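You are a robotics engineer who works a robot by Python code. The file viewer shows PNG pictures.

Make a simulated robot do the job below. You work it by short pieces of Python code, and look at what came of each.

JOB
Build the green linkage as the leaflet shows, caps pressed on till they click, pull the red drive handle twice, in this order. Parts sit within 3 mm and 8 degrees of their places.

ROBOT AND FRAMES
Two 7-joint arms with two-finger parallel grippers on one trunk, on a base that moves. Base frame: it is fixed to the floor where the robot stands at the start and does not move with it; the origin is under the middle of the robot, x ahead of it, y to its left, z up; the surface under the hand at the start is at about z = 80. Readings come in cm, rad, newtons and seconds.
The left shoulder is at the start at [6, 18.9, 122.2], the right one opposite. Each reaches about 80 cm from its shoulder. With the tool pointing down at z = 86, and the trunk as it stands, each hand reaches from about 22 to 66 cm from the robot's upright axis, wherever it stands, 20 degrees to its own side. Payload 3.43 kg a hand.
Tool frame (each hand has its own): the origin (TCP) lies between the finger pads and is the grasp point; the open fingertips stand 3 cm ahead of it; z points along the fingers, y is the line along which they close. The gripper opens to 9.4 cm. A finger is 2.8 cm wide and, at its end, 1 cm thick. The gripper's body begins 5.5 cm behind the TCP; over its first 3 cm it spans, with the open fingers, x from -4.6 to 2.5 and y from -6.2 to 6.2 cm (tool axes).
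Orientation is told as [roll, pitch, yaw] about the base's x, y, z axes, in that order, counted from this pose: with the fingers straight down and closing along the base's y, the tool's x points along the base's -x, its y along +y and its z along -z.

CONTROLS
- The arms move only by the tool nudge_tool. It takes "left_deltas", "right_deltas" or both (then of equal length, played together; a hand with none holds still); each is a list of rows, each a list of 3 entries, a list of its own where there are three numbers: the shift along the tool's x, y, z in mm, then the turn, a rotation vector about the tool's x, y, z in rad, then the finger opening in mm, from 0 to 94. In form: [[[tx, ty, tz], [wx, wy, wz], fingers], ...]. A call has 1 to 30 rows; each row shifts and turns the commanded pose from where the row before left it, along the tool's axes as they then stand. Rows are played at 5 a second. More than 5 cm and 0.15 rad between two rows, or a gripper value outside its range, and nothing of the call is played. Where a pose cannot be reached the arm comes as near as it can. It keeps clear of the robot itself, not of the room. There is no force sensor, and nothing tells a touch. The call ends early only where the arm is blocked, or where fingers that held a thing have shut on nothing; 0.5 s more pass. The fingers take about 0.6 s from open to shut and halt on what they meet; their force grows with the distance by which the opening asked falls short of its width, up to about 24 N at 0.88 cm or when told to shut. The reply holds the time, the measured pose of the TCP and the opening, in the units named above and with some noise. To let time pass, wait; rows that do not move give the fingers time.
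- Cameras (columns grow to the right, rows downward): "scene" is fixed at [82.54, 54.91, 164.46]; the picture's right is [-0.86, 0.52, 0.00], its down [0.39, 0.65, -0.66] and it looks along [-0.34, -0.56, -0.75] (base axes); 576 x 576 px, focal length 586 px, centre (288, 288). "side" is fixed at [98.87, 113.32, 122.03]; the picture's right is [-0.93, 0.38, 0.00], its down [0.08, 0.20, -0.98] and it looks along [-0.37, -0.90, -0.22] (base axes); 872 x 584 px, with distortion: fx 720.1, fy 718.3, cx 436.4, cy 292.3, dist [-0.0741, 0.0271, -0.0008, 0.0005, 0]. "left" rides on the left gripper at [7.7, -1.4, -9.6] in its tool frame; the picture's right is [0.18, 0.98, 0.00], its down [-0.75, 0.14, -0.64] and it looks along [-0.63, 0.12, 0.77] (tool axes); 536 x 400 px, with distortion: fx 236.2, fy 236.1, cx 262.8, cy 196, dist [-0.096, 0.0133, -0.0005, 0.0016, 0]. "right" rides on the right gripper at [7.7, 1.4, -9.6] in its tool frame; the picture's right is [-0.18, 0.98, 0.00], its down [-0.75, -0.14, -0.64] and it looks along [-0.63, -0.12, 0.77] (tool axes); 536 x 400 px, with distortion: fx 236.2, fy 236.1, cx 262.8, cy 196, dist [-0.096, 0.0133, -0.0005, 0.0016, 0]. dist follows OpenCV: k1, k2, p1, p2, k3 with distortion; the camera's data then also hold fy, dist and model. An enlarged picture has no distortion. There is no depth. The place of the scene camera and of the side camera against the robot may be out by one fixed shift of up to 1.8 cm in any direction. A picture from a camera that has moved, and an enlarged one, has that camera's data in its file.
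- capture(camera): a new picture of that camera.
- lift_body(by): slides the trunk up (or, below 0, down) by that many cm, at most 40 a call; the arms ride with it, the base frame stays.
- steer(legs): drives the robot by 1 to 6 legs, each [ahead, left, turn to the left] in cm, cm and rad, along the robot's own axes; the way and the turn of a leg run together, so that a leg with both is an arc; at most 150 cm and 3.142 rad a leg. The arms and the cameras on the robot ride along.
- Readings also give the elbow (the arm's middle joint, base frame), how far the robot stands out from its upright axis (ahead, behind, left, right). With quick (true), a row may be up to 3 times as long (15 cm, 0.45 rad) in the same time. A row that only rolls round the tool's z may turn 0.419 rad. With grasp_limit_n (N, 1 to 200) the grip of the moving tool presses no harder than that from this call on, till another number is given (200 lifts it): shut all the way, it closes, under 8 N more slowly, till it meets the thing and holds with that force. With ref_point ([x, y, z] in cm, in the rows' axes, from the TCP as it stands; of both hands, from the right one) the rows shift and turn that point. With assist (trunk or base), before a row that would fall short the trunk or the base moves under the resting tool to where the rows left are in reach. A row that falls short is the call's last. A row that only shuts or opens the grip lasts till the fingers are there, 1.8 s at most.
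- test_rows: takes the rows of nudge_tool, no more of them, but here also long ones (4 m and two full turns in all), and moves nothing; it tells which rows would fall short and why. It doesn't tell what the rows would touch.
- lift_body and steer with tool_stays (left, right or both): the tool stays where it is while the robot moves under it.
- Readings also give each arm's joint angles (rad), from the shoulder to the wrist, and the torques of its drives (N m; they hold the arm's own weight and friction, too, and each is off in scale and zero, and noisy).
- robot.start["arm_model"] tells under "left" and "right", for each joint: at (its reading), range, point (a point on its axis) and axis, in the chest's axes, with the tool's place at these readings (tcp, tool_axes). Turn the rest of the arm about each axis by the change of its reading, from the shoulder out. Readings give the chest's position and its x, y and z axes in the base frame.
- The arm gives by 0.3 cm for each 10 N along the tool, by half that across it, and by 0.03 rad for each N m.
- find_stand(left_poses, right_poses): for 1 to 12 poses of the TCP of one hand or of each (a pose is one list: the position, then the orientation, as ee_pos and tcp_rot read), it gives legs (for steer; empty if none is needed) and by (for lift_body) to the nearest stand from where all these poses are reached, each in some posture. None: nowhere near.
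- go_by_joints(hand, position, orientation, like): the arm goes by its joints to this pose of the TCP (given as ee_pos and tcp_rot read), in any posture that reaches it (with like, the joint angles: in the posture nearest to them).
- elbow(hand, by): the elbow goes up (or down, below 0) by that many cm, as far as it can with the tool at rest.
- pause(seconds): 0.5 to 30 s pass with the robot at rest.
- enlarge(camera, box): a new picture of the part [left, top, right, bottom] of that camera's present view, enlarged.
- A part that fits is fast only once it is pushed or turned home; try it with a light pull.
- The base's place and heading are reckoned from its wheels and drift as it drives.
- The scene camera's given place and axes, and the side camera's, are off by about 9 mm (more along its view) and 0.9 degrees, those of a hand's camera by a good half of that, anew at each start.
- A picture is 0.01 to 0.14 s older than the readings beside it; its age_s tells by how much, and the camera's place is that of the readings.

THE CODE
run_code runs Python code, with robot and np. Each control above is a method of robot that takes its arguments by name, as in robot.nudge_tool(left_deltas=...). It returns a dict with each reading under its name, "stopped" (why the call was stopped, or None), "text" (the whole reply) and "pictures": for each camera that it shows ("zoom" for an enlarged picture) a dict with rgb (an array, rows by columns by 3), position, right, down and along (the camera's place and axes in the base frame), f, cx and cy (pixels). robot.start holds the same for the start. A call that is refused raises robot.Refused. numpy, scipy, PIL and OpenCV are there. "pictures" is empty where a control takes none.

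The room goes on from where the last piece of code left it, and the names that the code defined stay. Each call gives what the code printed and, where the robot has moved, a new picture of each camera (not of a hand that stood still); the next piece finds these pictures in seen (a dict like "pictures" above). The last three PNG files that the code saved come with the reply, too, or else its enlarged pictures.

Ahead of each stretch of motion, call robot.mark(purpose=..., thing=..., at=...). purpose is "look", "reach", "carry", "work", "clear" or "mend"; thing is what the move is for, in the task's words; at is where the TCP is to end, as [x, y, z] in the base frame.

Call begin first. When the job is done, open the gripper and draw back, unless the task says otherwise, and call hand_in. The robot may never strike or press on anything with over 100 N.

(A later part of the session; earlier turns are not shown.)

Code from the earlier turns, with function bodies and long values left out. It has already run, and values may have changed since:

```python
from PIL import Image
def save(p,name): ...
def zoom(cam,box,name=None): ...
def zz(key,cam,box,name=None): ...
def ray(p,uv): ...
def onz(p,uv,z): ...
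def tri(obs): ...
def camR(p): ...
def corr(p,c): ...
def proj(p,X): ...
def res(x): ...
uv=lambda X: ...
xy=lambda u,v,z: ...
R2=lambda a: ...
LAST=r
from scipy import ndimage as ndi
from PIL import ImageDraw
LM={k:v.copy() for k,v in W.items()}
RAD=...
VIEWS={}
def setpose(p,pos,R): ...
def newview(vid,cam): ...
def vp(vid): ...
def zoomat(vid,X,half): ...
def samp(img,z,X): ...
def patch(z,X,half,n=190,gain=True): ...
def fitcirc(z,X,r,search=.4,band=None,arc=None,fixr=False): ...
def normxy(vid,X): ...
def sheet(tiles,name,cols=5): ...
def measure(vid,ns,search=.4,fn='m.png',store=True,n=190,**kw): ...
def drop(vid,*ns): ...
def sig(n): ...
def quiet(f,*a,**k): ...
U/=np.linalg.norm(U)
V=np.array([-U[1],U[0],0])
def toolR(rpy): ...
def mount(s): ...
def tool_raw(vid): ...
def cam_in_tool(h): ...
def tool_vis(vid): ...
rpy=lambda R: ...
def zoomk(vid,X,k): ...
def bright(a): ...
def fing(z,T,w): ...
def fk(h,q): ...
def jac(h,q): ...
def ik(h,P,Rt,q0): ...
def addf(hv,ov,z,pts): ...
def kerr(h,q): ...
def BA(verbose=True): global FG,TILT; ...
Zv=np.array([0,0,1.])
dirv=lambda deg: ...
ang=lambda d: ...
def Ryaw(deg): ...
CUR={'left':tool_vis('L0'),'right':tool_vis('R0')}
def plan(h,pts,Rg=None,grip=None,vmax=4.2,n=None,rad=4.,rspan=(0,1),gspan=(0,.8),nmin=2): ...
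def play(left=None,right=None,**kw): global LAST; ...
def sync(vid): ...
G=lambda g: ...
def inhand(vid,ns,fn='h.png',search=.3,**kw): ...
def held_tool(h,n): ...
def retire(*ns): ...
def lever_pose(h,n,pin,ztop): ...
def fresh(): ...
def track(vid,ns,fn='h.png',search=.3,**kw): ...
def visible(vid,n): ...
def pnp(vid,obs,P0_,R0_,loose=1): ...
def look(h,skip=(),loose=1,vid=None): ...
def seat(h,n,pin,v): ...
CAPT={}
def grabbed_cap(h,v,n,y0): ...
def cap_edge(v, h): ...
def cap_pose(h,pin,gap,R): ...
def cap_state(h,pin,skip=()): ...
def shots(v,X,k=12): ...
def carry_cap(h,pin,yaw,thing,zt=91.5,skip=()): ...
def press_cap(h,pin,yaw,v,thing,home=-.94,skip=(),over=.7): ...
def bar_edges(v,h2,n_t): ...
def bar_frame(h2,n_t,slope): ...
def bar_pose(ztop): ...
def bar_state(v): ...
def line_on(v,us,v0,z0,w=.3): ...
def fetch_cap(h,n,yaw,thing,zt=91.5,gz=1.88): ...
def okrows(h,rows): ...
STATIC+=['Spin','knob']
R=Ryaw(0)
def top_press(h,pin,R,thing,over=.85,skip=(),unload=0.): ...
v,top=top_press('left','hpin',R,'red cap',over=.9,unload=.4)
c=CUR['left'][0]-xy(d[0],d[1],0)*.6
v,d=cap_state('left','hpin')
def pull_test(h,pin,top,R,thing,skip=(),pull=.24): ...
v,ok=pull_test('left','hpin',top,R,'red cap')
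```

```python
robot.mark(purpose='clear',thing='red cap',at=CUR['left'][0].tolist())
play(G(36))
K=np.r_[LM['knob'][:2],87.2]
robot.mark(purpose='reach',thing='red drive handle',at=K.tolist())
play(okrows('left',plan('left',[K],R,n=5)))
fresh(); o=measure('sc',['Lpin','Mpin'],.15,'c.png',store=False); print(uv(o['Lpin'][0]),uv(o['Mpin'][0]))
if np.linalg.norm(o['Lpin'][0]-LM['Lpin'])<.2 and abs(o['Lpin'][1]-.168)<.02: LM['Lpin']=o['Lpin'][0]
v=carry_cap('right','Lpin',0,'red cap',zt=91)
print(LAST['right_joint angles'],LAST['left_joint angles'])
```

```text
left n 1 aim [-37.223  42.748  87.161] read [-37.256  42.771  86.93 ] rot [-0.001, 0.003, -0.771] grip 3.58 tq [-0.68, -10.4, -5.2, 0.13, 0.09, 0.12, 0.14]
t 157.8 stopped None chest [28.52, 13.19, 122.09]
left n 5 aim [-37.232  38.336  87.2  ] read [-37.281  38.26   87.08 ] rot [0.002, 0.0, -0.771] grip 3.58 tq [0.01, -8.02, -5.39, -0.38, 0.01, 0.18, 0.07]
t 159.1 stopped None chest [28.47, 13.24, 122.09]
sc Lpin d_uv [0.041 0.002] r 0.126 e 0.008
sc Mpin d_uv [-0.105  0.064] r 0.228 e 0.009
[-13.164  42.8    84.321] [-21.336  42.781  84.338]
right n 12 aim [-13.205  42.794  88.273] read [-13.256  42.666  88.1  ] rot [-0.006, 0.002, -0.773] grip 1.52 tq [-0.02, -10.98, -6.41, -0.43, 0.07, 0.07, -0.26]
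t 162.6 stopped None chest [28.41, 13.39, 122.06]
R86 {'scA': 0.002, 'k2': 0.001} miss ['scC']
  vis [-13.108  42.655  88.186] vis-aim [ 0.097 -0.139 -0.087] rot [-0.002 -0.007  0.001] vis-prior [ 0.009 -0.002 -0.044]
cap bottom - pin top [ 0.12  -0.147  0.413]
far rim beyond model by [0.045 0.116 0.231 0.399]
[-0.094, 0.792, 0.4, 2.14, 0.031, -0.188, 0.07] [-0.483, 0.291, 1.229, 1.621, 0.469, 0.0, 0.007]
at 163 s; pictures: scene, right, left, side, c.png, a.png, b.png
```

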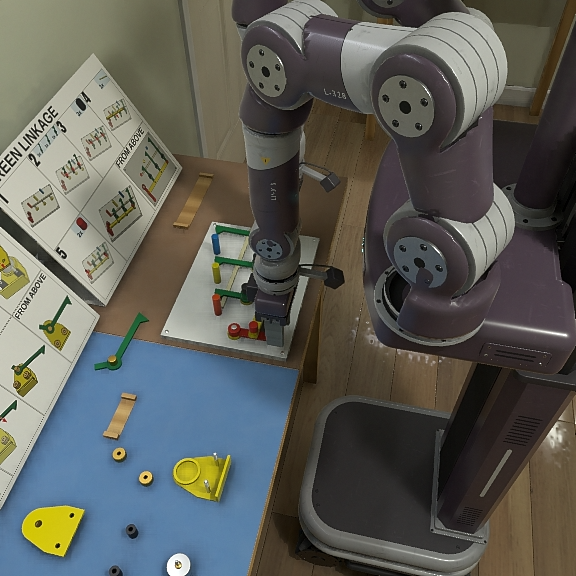

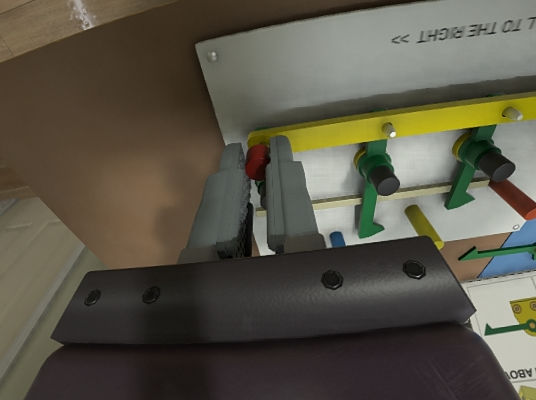

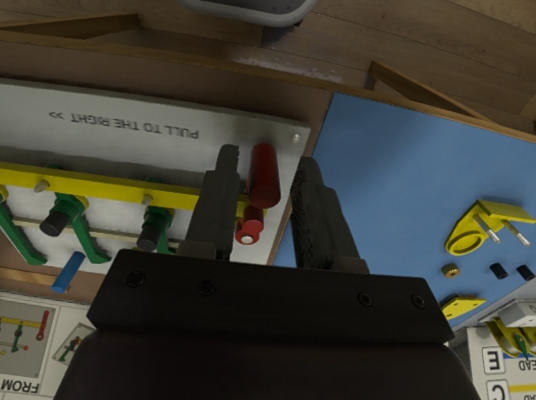

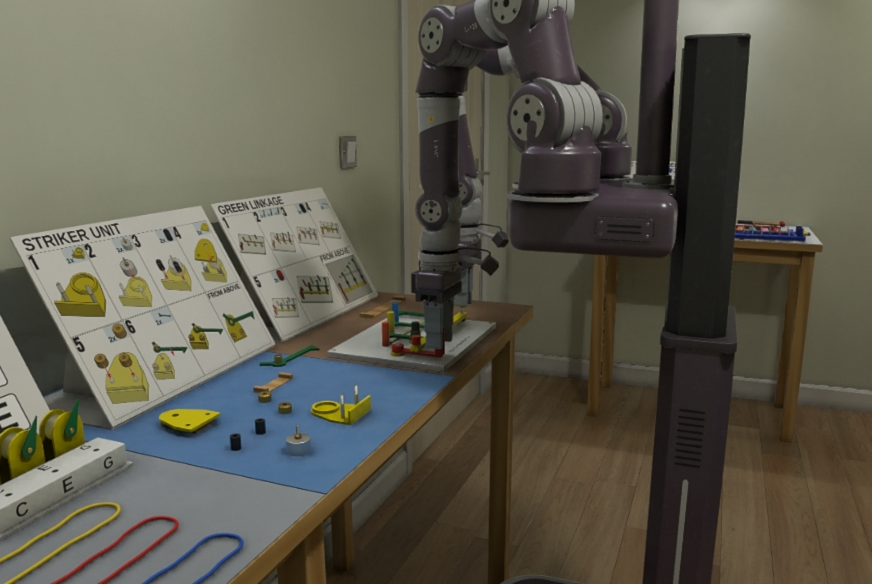

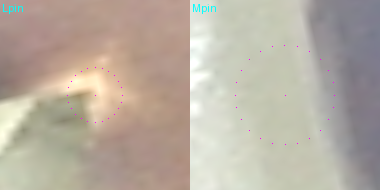

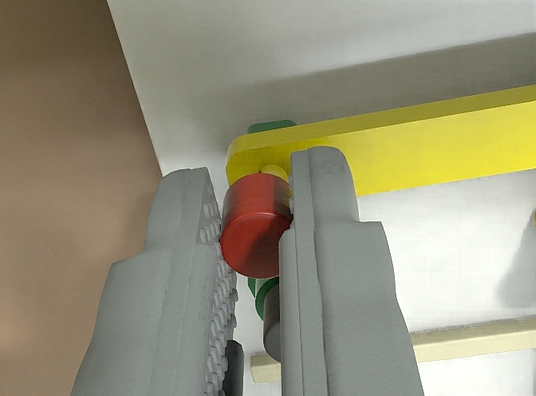

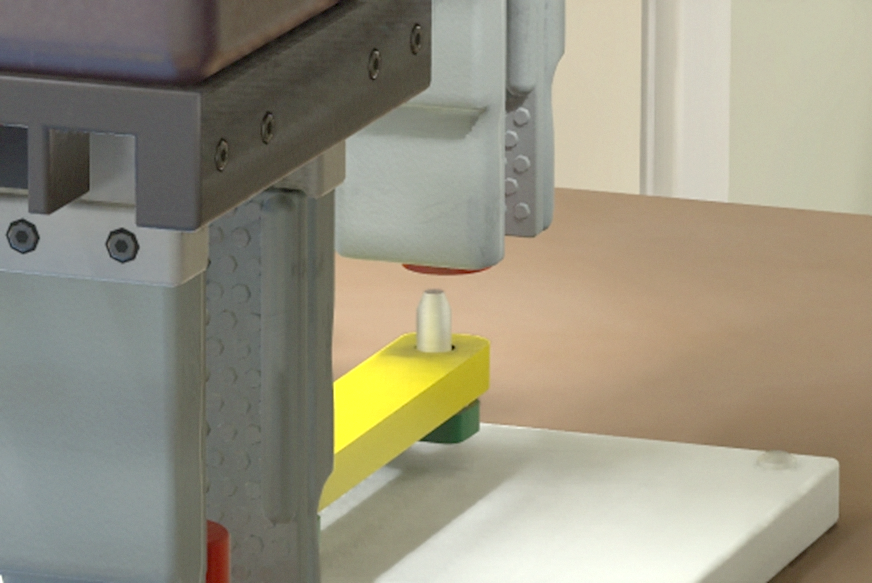

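```python
o=measure(v,['Mpin'],.15,'/tmp/x.jpg',store=False); print(uv(o['Mpin'][0])); LM['Mpin']=o['Mpin'][0]
LM['Lpin']=LM['Lpin']+V*.025
sync(v); R=Ryaw(0)
robot.mark(purpose='work',thing='red cap',at=cap_pose('right','Lpin',-.94,R).tolist())
play(right=okrows('right',plan('right',[cap_pose('right','Lpin',.22,R)+U*.03-V*.02],R,n=2)))
v,d=cap_state('right','Lpin'); save(bright(zoomk('sd',LM['Lpin'],12)['rgb']),'c.png')
if np.linalg.norm(d[:2])<.1:
    play(right=okrows('right',plan('right',[CUR['right'][0]-Zv*(d[2]+.75)],n=4)))
    v,d=cap_state('right','Lpin')
shots(v,LM['Lpin'])
```

```text
R86 Mpin d_uv [0.007 0.038] r 0.169 e 0.000
[-21.225  42.755  84.338]
right n 2 aim [-13.175  42.799  87.993] read [-13.241  42.737  87.83 ] rot [0.003, -0.001, -0.771] grip 1.52 tq [0.68, -11.47, -6.32, -0.37, -0.01, -0.01, -0.21]
t 163.3 stopped None chest [28.41, 13.38, 122.06]
R87 {'scA': 0.003, 'k2': 0.002} miss ['scC']
  vis [-13.215  42.774  87.917] vis-aim [-0.04  -0.025 -0.077] rot [0.002 0.003 0.001] vis-prior [ 0.138  0.055 -0.083]
cap bottom - pin top [-0.019 -0.039  0.143]
far rim beyond model by [0.03  0.066 0.146 0.259]
right n 4 aim [-13.175  42.799  87.1  ] read [-13.346  42.802  87.01 ] rot [0.003, -0.001, -0.771] grip 1.52 tq [0.22, -11.25, -6.28, -0.46, -0.16, -0.06, -0.16]
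t 164.4 stopped None chest [28.41, 13.38, 122.06]
R88 {'scA': 0.004, 'k2': 0.002} miss ['scC']
  vis [-13.246  42.778  87.083] vis-aim [-0.071 -0.022 -0.017] rot [0.004 0.002 0.001] vis-prior [ 0.069  0.021 -0.09 ]
cap bottom - pin top [-0.049 -0.029 -0.69 ]
far rim beyond model by [0.02  0.021 0.031 0.034]
at 164 s; pictures: scene, right, side, c.png, a.png, b.png
```

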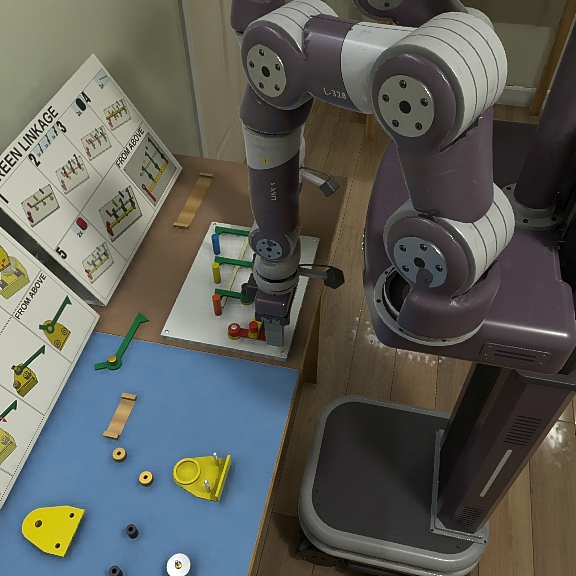

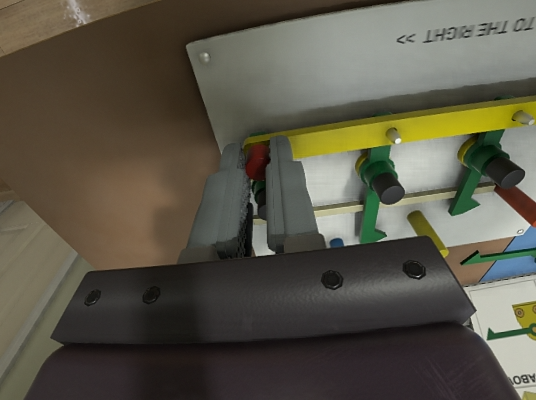

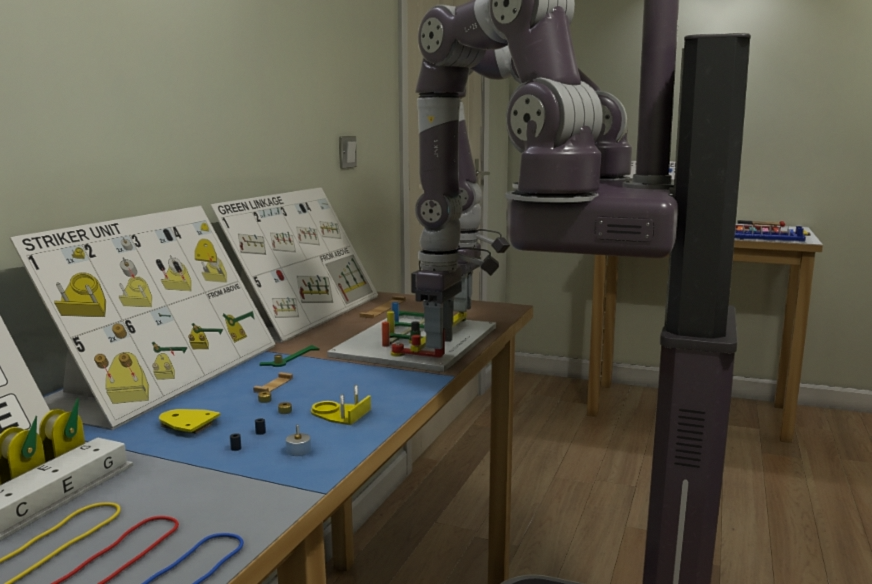

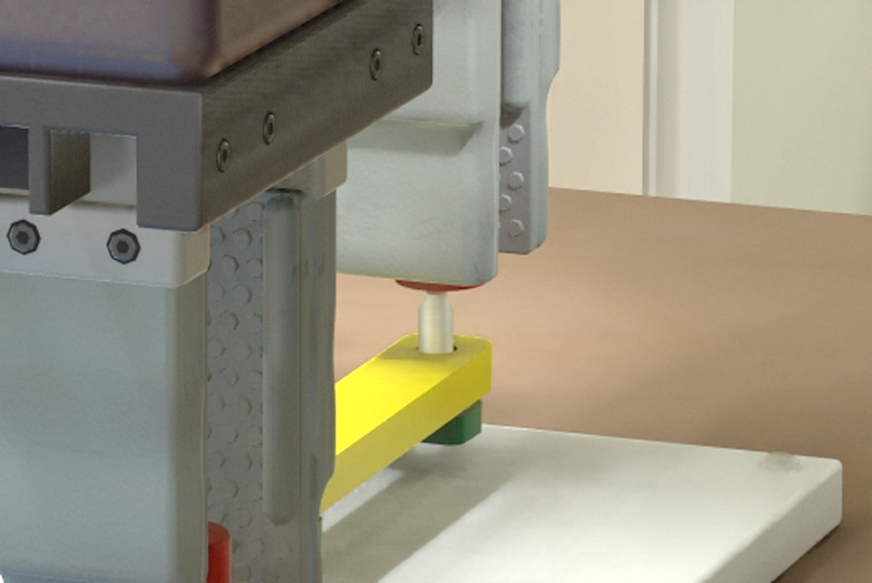

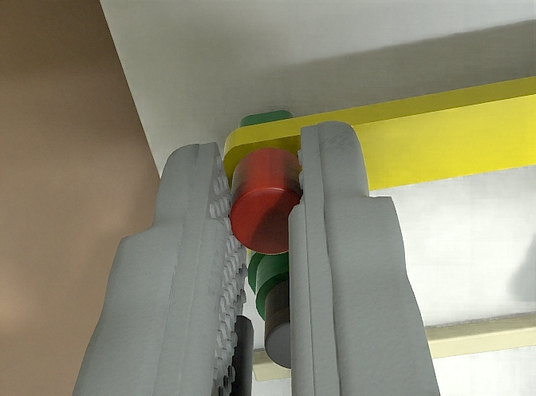

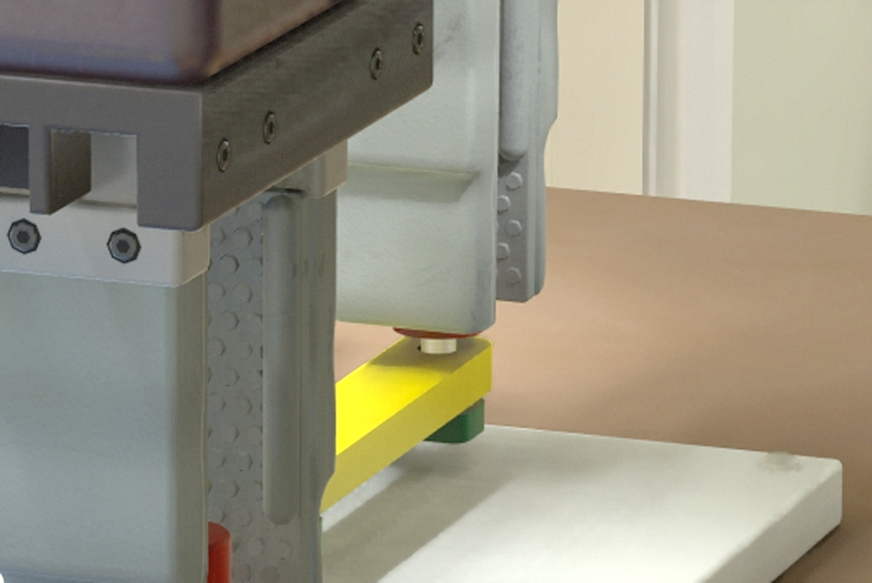

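```python
play(right=okrows('right',plan('right',[CUR['right'][0]-Zv*.85+V*.02],n=6)))
v,d1=cap_state('right','Lpin'); shots(v,LM['Lpin'])
```

```text
right n 6 aim [-13.175  42.819  86.25 ] read [-13.255  42.709  86.54 ] rot [0.003, -0.001, -0.769] grip 1.52 tq [0.42, -8.38, -5.24, -1.72, 0.05, -0.42, -0.2]
t 165.9 stopped None chest [28.52, 13.43, 122.13]
R89 {'scA': 0.005, 'k2': 0.001} miss ['scC']
  vis [-13.226  42.687  86.612] vis-aim [-0.051 -0.133  0.363] rot [0.006 0.003 0.001] vis-prior [ 0.141  0.063 -0.028]
cap bottom - pin top [-0.03  -0.112 -1.161]
far rim beyond model by [0.03  0.041 0.041 0.044]
at 166 s; pictures: scene, right, side, a.png, b.png
```

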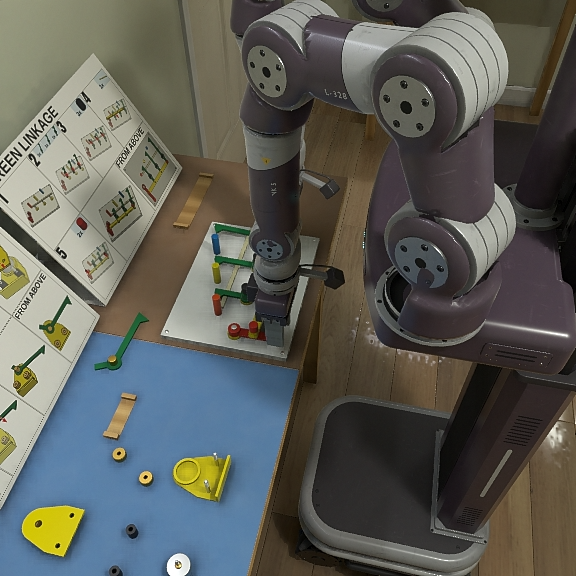

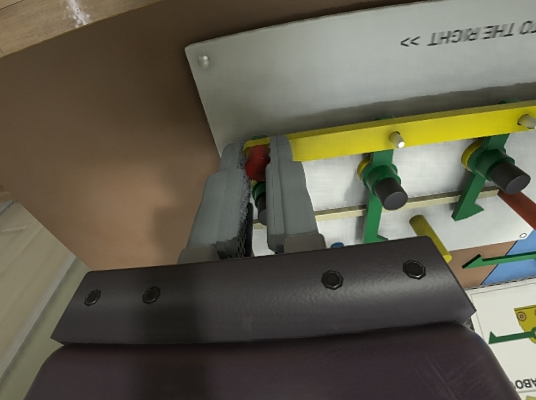

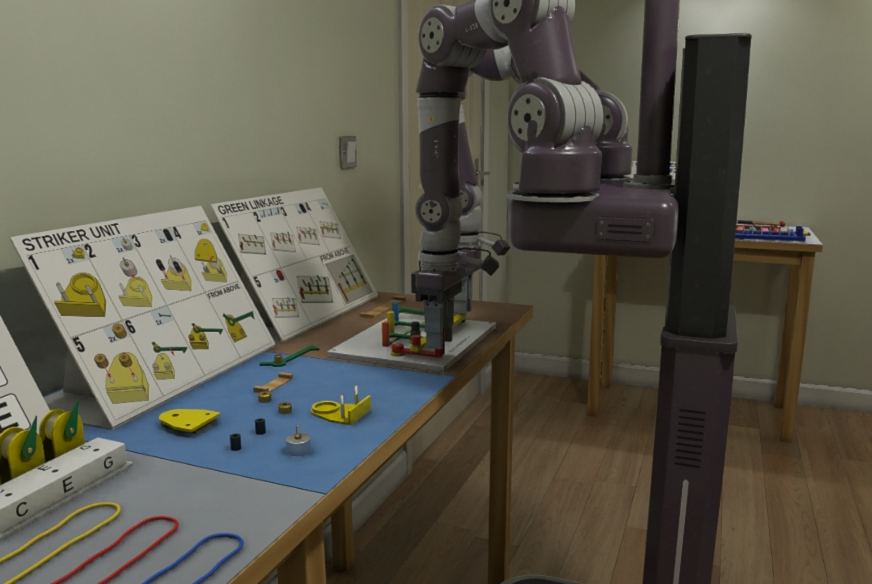

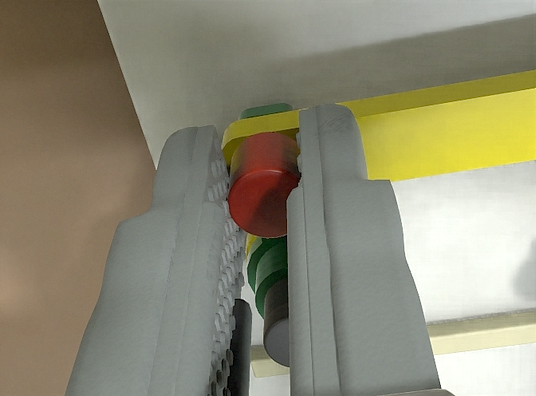

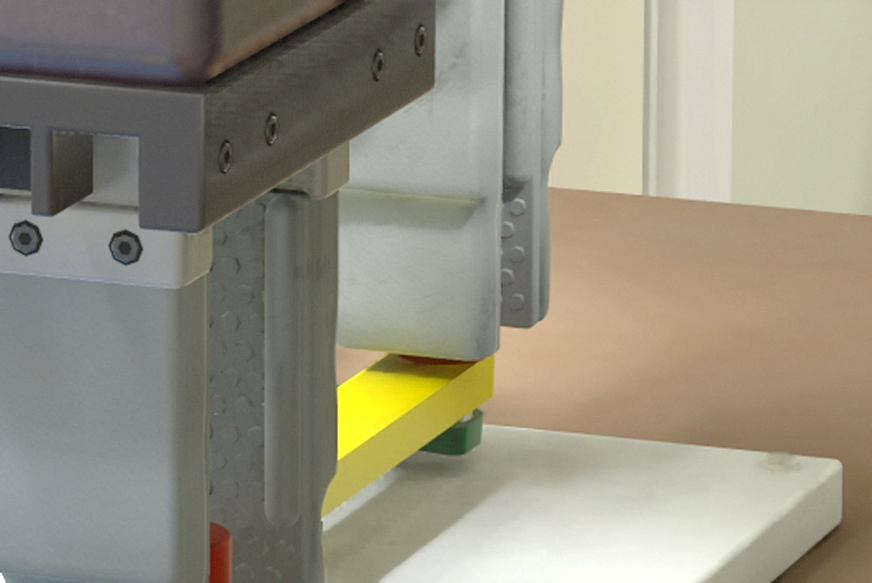

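```python
play(right=okrows('right',plan('right',[CUR['right'][0]+Zv*.95],n=4)))
v,d2=cap_state('right','Lpin'); shots(v,LM['Lpin'])
```

```text
right n 4 aim [-13.175  42.819  87.2  ] read [-13.282  42.822  86.94 ] rot [0.005, 0.001, -0.771] grip 1.52 tq [0.9, -12.12, -6.9, -1.5, -0.06, -0.28, -0.16]
t 167.0 stopped None chest [28.5, 13.4, 122.06]
R90 {'scA': 0.003, 'k2': 0.002} miss ['scC']
  vis [-13.199  42.802  87.13 ] vis-aim [-0.024 -0.017 -0.07 ] rot [0.    0.004 0.001] vis-prior [ 0.115  0.058 -0.064]
cap bottom - pin top [-0.007 -0.017 -0.644]
far rim beyond model by [0.03  0.031 0.041 0.044]
at 167 s; pictures: scene, right, side, a.png, b.png
```

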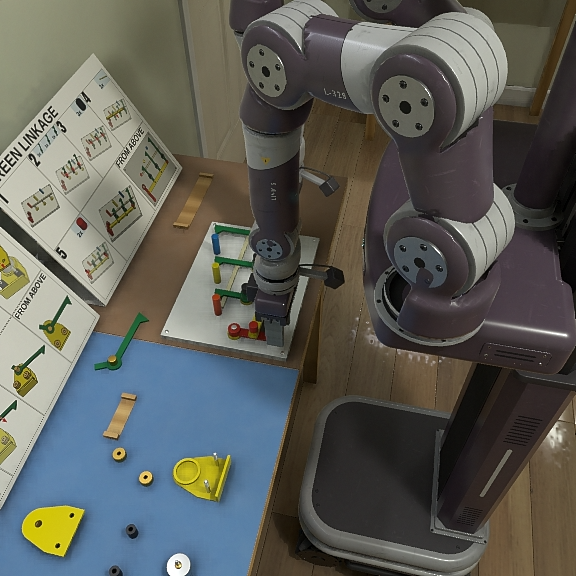

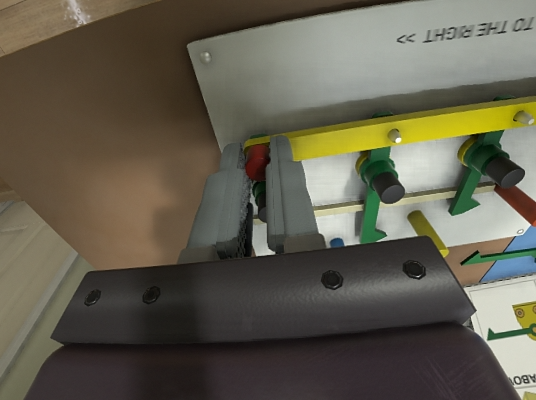

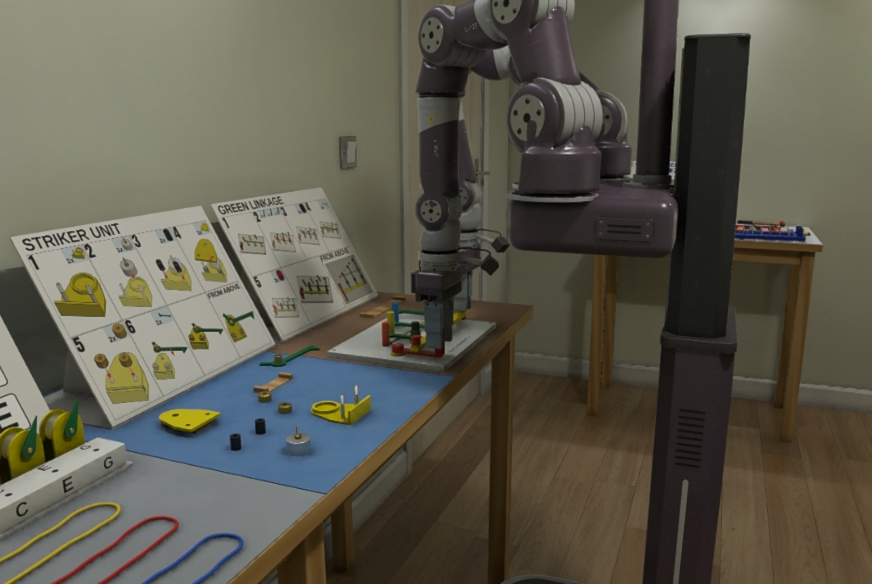

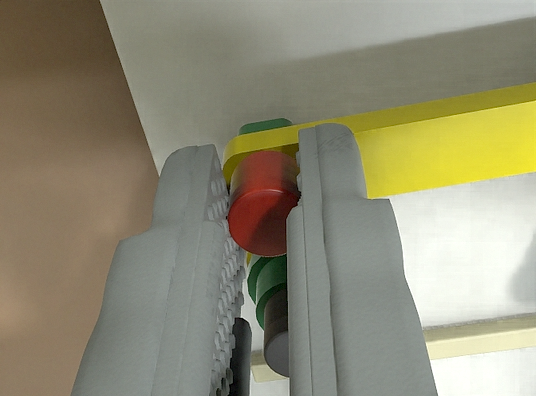

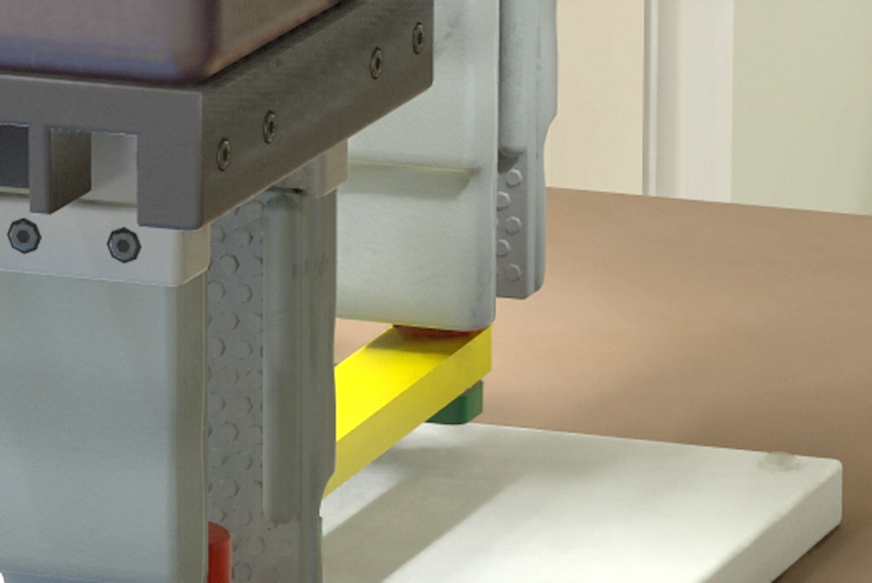

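```python
import glob,os
fs=sorted(glob.glob('**/*_zoom.png',recursive=True),key=os.path.getmtime); print(len(fs),fs[-3:],os.listdir('.')[:20])
t=[]
for vid in('R86','R87','R88','R89','R90'):
    p=vp(vid); img=np.log(p['rgb'].astype(float)+12); s=np.linspace(.3,1.5,121)
    pr=samp(img,p,LM['k3']+s[:,None]*V+U*.1); g=np.linalg.norm(ndi.gaussian_filter1d(pr,6,axis=0,order=1),axis=1); print(vid,'far rim',s[g.argmax()])
    im=Image.fromarray(patch(p,LM['k3'],2,220)); d=ImageDraw.Draw(im); d.ellipse([110-44,110-44,110+44,110+44],outline=(255,0,255)); t.append(im)
sheet(t,'a.png')
```

```text
748 ['pics/031_zoom.png', 'pics/542_zoom.png', 'pics/123_zoom.png'] ['now.json', '.link', 'sd.png', 'L3.png', '.new', 'a.png', '.mark', 'c.png', 'h.png', 'sc.png', '.shown', 'n.png', 'printed.txt', 'pics', 'm.png', 'b.png']
R86 far rim 0.76
R87 far rim 0.65
R88 far rim 0.51
R89 far rim 0.8899999999999999
R90 far rim 0.63
at 167 s; pictures: a.png
```

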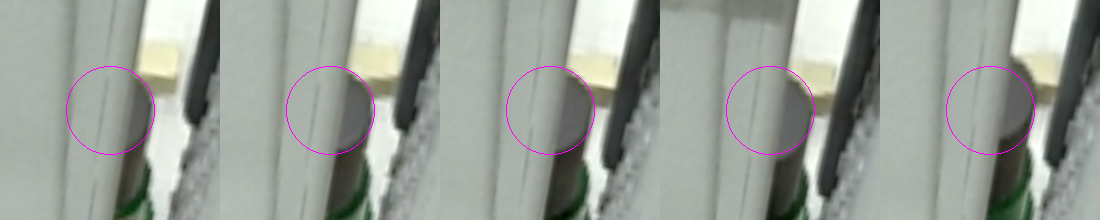

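```python
Xh=LM['p3']+V*8-Zv*2.1
A_sc=zoomk('sc',Xh,12); A_sd=zoomk('sd',Xh,14)
P=CUR['right'][0]-Zv*.34
robot.mark(purpose='clear',thing='red cap',at=P.tolist())
play(right=plan('right',[P],n=2)+G(28))
v=look('right')
B_sc=zoomk('sc',Xh,12); B_sd=zoomk('sd',Xh,14)
sheet([Image.fromarray(bright(z['rgb'])) for z in(A_sc,B_sc)]+[Image.fromarray(bright(z['rgb'])).crop((148,4,724,580)) for z in(A_sd,B_sd)],'c.png',2)
print('px per cm of height',proj(A_sc,Xh+Zv)-proj(A_sc,Xh),proj(A_sd,Xh+Zv)-proj(A_sd,Xh))
shots(v,LM['Lpin'])
```

```text
right n 3 aim [-13.175  42.819  86.86 ] read [-13.178  42.715  86.67 ] rot [0.003, -0.001, -0.773] grip 2.82 tq [0.86, -11.72, -6.22, -0.42, -0.05, 0.01, -0.24]
t 167.9 stopped None chest [28.51, 13.39, 122.07]
R91 {'scA': 0.006, 'k2': 0.004, 'k3': 0.089} miss []
  vis [-13.258  42.774  86.802] vis-aim [-0.083 -0.045 -0.058] rot [0.002 0.002 0.   ] vis-prior [ 0.034 -0.077 -0.133]
px per cm of height [ -4.838 -43.512] [ -0.643 -63.646]
at 168 s; pictures: scene, right, side, c.png, a.png, b.png
```

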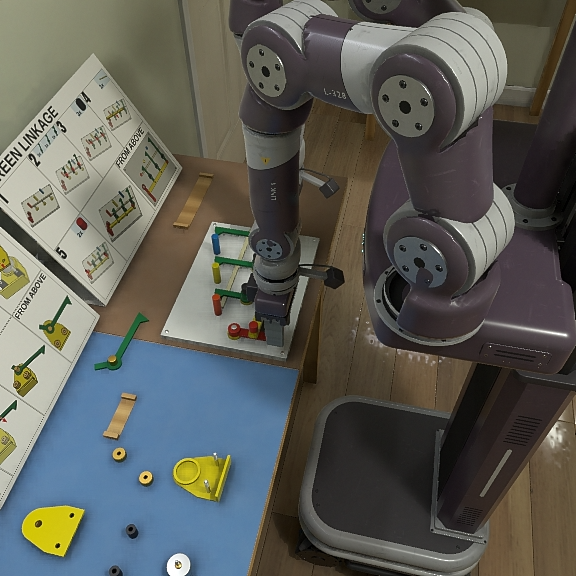

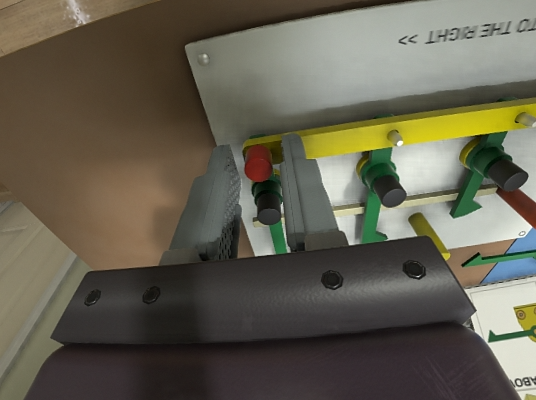

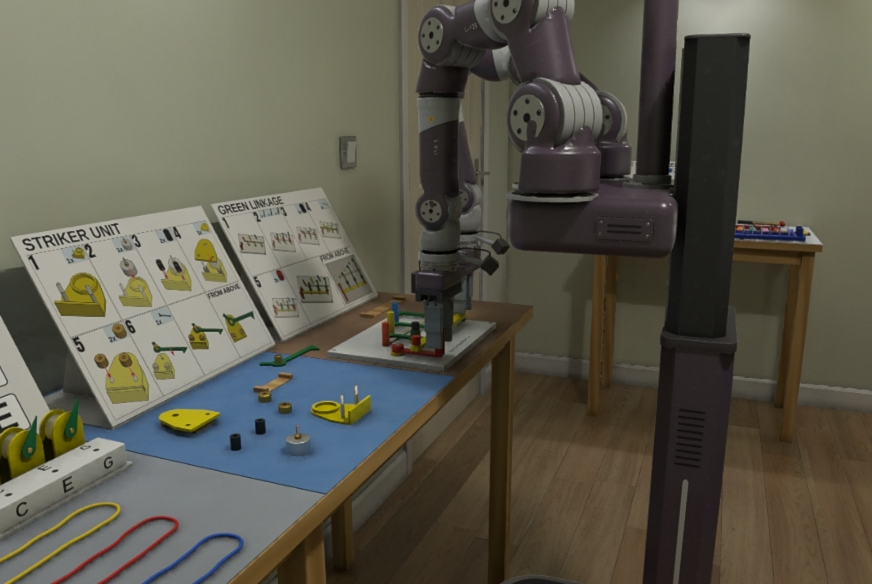

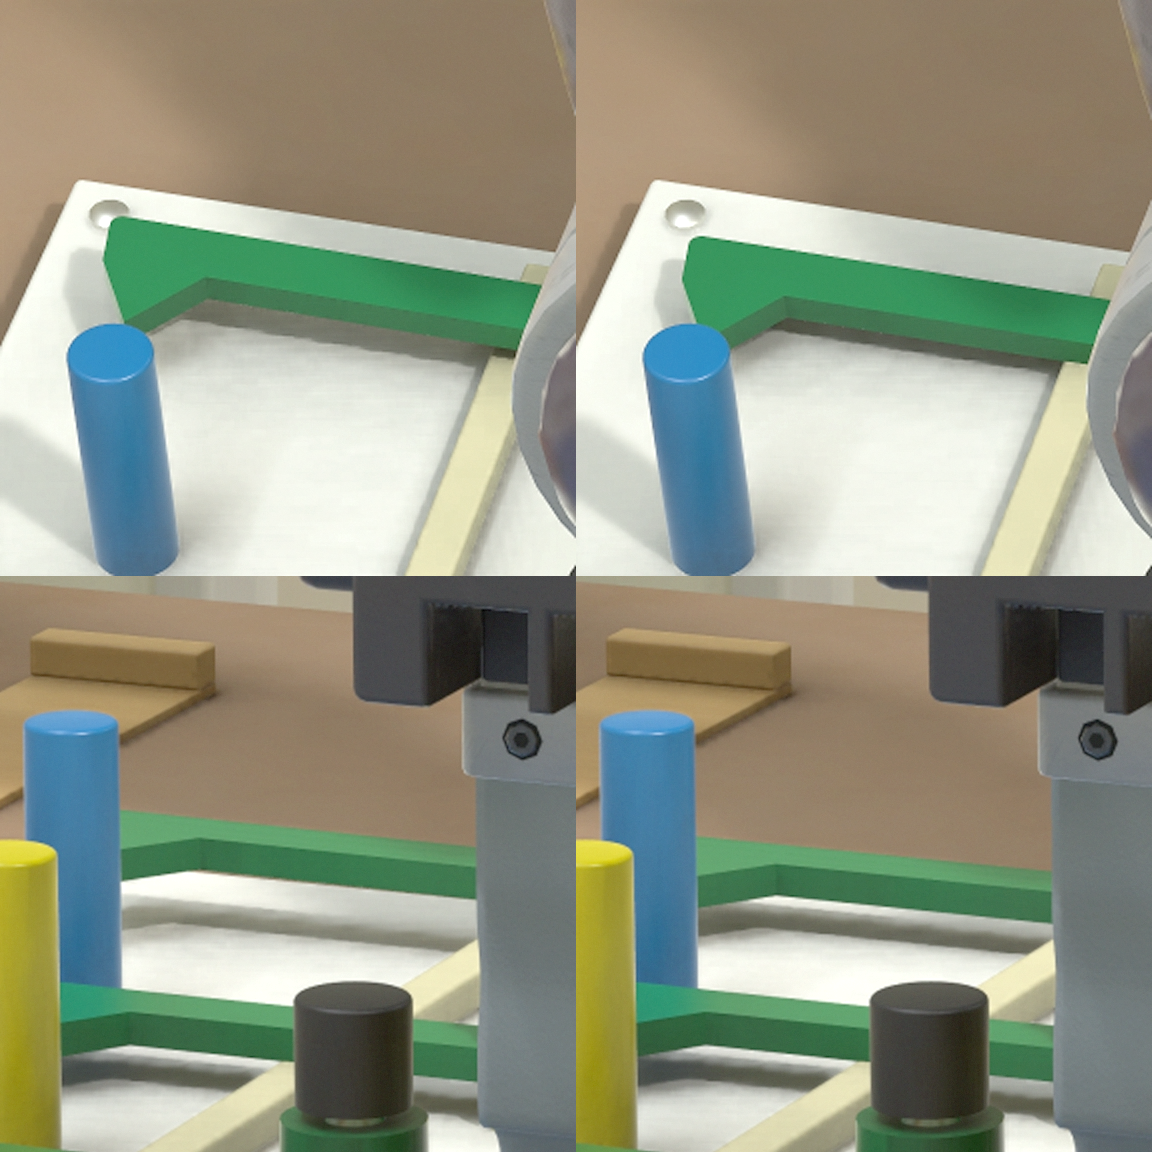

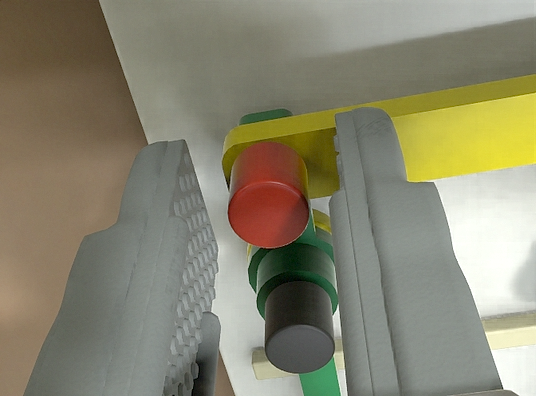

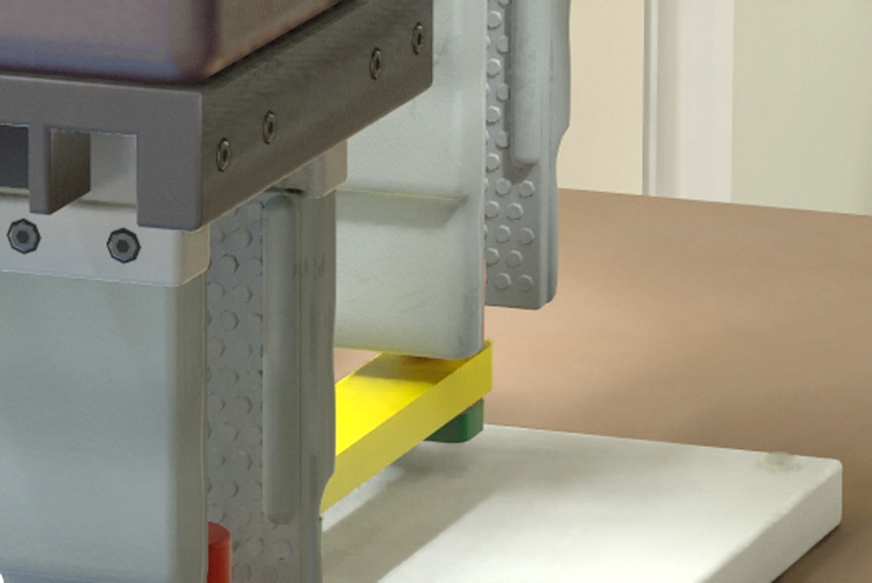

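```python
for k in('k2','k3'):
    if k in STATIC: STATIC.remove(k)
STATIC.append('ora') if 'ora' not in STATIC else None
vR=look('right'); vL=look('left',skip=['knob'])
def capz(vid,n,pin,fn):
    o=quiet(measure,vid,[n],.22,fn,store=False)
    if n not in o: return
    c=o[n][0]; p=VIEWS[vid]['pos']; d=c-p; s=((LM[pin]-p)[:2]@d[:2])/(d[:2]@d[:2]); X=p+s*d
    print(vid,n,'top above pin %.3f'%(X[2]-LM[pin][2]),'side off %.3f'%np.linalg.norm((X-LM[pin])[:2]),'r %.3f'%o[n][1])
fresh()
for vid in(vR,vL,'sd'):
    for i in'123': capz(vid,'k'+i,'p'+i,'/tmp/x.jpg')
t=[]
for vid in('L55','L56','L57','L70'):
    im=Image.fromarray(patch(vp(vid),LM['k1'],1.6,260)); d=ImageDraw.Draw(im); d.ellipse([130-65,130-65,130+65,130+65],outline=(255,0,255)); t.append(im)
sheet(t,'a.png')
save(bright(zoomk('sd',LM['p1'],12)['rgb']),'b.png'); save(bright(zoomk(vR,(LM['p1']+LM['p2'])/2,2.6)['rgb']),'c.png')
```

```text
R92 {'scA': 0.004} miss []
  vis [-13.287  42.759  86.932] vis-aim [-0.112 -0.061  0.072] rot [0.003 0.002 0.001] vis-prior [ 0.002 -0.101 -0.011]
L93 {'hpiv': 0.001} miss ['scB', 'scD']
  vis [-37.358  38.387  87.057] vis-aim [-0.125  0.051 -0.143] rot [ 0.001 -0.    -0.   ] vis-prior [-0.038  0.011  0.017]
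R92 k1 top above pin 0.774 side off 0.017 r 0.802
R92 k2 top above pin 0.647 side off 0.036 r 0.796
R92 k3 top above pin 0.764 side off 0.021 r 0.796
L93 k1 top above pin 0.670 side off 0.010 r 0.791
L93 k2 top above pin 0.535 side off 0.008 r 0.794
sd k1 top above pin 0.631 side off 0.012 r 0.806
sd k2 top above pin 0.537 side off 0.066 r 0.758
sd k3 top above pin 0.557 side off 0.232 r 0.837
at 168 s; pictures: a.png, b.png, c.png
```

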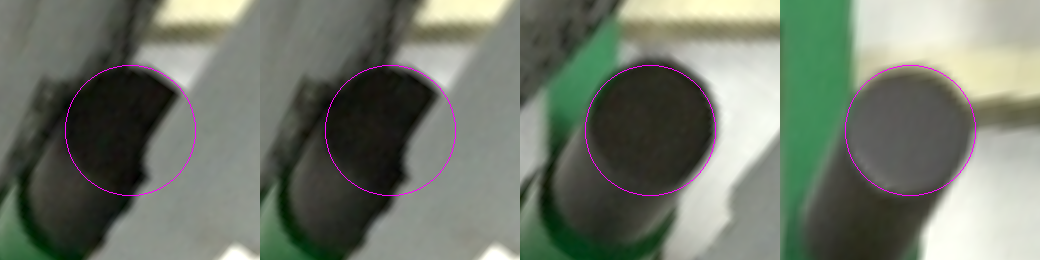

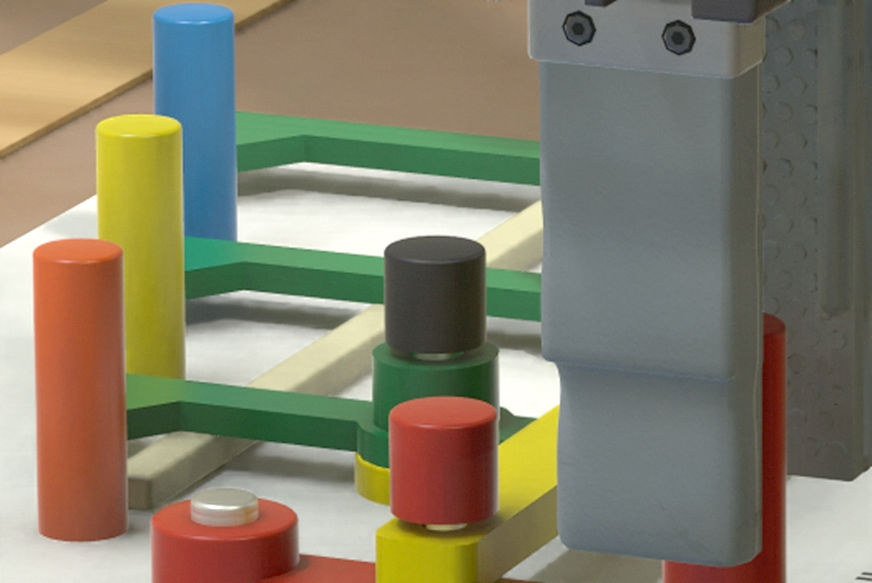

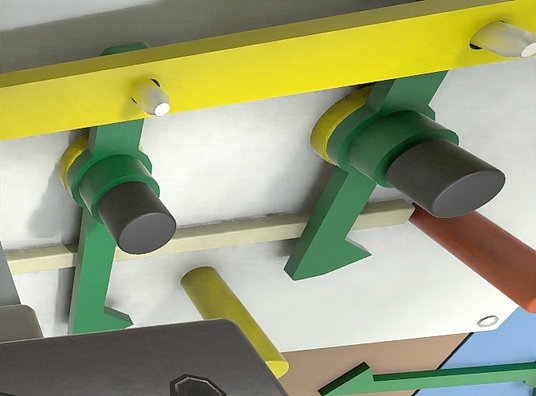

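```python
LM['k2']=LM['p2']+Zv*.535; RAD['k2']=.79; STATIC.append('k2')
def reseat(h,pin,R,thing,via=(),skip=(),over=.42):
    g=LM[pin]+Zv*(.66+1.95); CAPT[h]=np.array([0,0,1.95])
    robot.mark(purpose='mend',thing=thing,at=g.tolist())
    r=play(**{h:okrows(h,plan(h,list(via)+[g],R,28,nmin=5,vmax=2.5,rad=1.5))+G(0)}); assert not r['stopped']
    v,d=cap_state(h,pin,skip); T=tool_vis(v); t=(LM[pin]+Zv*.66-T[0])@T[1]; CAPT[h]=np.array([t[0],0,t[2]]); print('in tool',t)
    play(**{h:okrows(h,plan(h,[CUR[h][0]+Zv*1.15],n=3))}); v,d=cap_state(h,pin,skip); e=tool_vis(v)[0][2]-CUR[h][0][2]
    assert np.linalg.norm(d[:2])<.25 and 1.35<LAST[h+'_gripper_width']<1.65
    c=CUR[h][0]-xy(d[0],d[1],0)*.65
    play(**{h:okrows(h,plan(h,[c-Zv*.1,c-Zv*(d[2]+.7)],n=4,rad=.05))}); v,d=cap_state(h,pin,skip)
    assert d[2]<-.5
    play(**{h:okrows(h,plan(h,[CUR[h][0]-Zv*(d[2]+.93+over)],n=4))}); v,d1=cap_state(h,pin,skip)
    gap=tool_vis(v)[0][2]-CUR[h][0][2]-e; print('press give',gap)
    play(**{h:plan(h,[CUR[h][0]+Zv*(gap+.13)],n=3)}); v,d2=cap_state(h,pin,skip); print('rise',d2[2]-d1[2]); shots(v,LM[pin])
    return v,abs(d2[2]-d1[2])<.04
v=look('right'); sync(v)
v,ok=reseat('right','p3',Ryaw(0),'black cap'); print(ok)
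```

```text
R94 {'scA': 0.004, 'k2': 0.002} miss []
  vis [-13.26   42.772  86.829] vis-aim [-0.085 -0.047 -0.031] rot [0.003 0.002 0.   ] vis-prior [ 0.022 -0.083 -0.11 ]
right n 6 aim [-13.223  46.353  87.043] read [-13.212  46.301  86.95 ] rot [0.005, 0.001, -0.773] grip 1.45 tq [0.26, -12.14, -6.99, -0.64, 0.0, -0.01, -0.24]
t 169.8 stopped None chest [28.51, 13.38, 122.07]
R95 {'k2': 0.002} miss []
  vis [-13.266  46.389  86.977] vis-aim [-0.043  0.036 -0.066] rot [-0.     0.001  0.001] vis-prior [ 0.085  0.008 -0.043]
cap bottom - pin top [-0.048  0.035 -0.856]
far rim beyond model by [0.025 0.026 0.066 0.019]
in tool [ 0.035 -0.046  1.884]
right n 3 aim [-13.223  46.353  88.193] read [-13.282  46.386  88.22 ] rot [0.005, -0.001, -0.773] grip 1.45 tq [-0.03, -11.88, -6.99, -1.08, 0.05, 0.1, -0.23]
t 170.8 stopped None chest [28.5, 13.37, 122.07]
R96 {'scB': 0.002, 'k2': 0.001} miss []
  vis [-13.179  46.323  88.261] vis-aim [ 0.044 -0.03   0.068] rot [0.003 0.003 0.   ] vis-prior [ 0.005 -0.024 -0.022]
cap bottom - pin top [ 0.035 -0.056  0.494]
far rim beyond model by [0.01  0.011 0.011 0.004]
right n 4 aim [-13.246  46.389  86.999] read [-13.169  46.385  87.06 ] rot [0.003, 0.001, -0.773] grip 1.45 tq [0.8, -11.85, -7.38, -1.83, -0.05, -0.12, -0.19]
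t 172.0 stopped None chest [28.5, 13.39, 122.07]
R97 {'k2': 0.002} miss []
  vis [-13.204  46.352  87.054] vis-aim [ 0.041 -0.038  0.055] rot [-0.001  0.005 -0.   ] vis-prior [ 0.096 -0.04  -0.075]
cap bottom - pin top [ 0.002 -0.041 -0.713]
far rim beyond model by [ 0.     0.011  0.001 -0.011]
right n 4 aim [-13.246  46.389  86.362] read [-13.311  46.33   86.72 ] rot [0.003, -0.001, -0.773] grip 1.49 tq [0.32, -8.66, -5.3, -2.25, 0.01, -0.53, -0.27]
t 173.1 stopped None chest [28.4, 13.38, 122.15]
R98 {'k2': 0.001} miss []
  vis [-13.221  46.33   86.827] vis-aim [ 0.024 -0.059  0.466] rot [ 0.002  0.003 -0.001] vis-prior [ 0.04   0.021 -0.01 ]
cap bottom - pin top [-0.009 -0.051 -0.94 ]
far rim beyond model by [0.035 0.046 0.036 0.039]
press give 0.3973354967074414
right n 3 aim [-13.246  46.389  86.889] read [-13.311  46.33   86.71 ] rot [0.003, 0.002, -0.771] grip 1.49 tq [0.69, -13.98, -8.1, -2.02, -0.13, -0.47, -0.21]
t 173.9 stopped None chest [28.53, 13.41, 122.03]
R99 {'k2': 0.001} miss []
  vis [-13.21   46.336  86.84 ] vis-aim [ 0.036 -0.054 -0.049] rot [-0.002  0.003  0.001] vis-prior [ 0.034  0.004 -0.018]
cap bottom - pin top [ 0.004 -0.059 -0.927]
far rim beyond model by [0.05  0.051 0.051 0.049]
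rise 0.013270630181267506
True
at 174 s; pictures: scene, right, side, a.png, b.png
```

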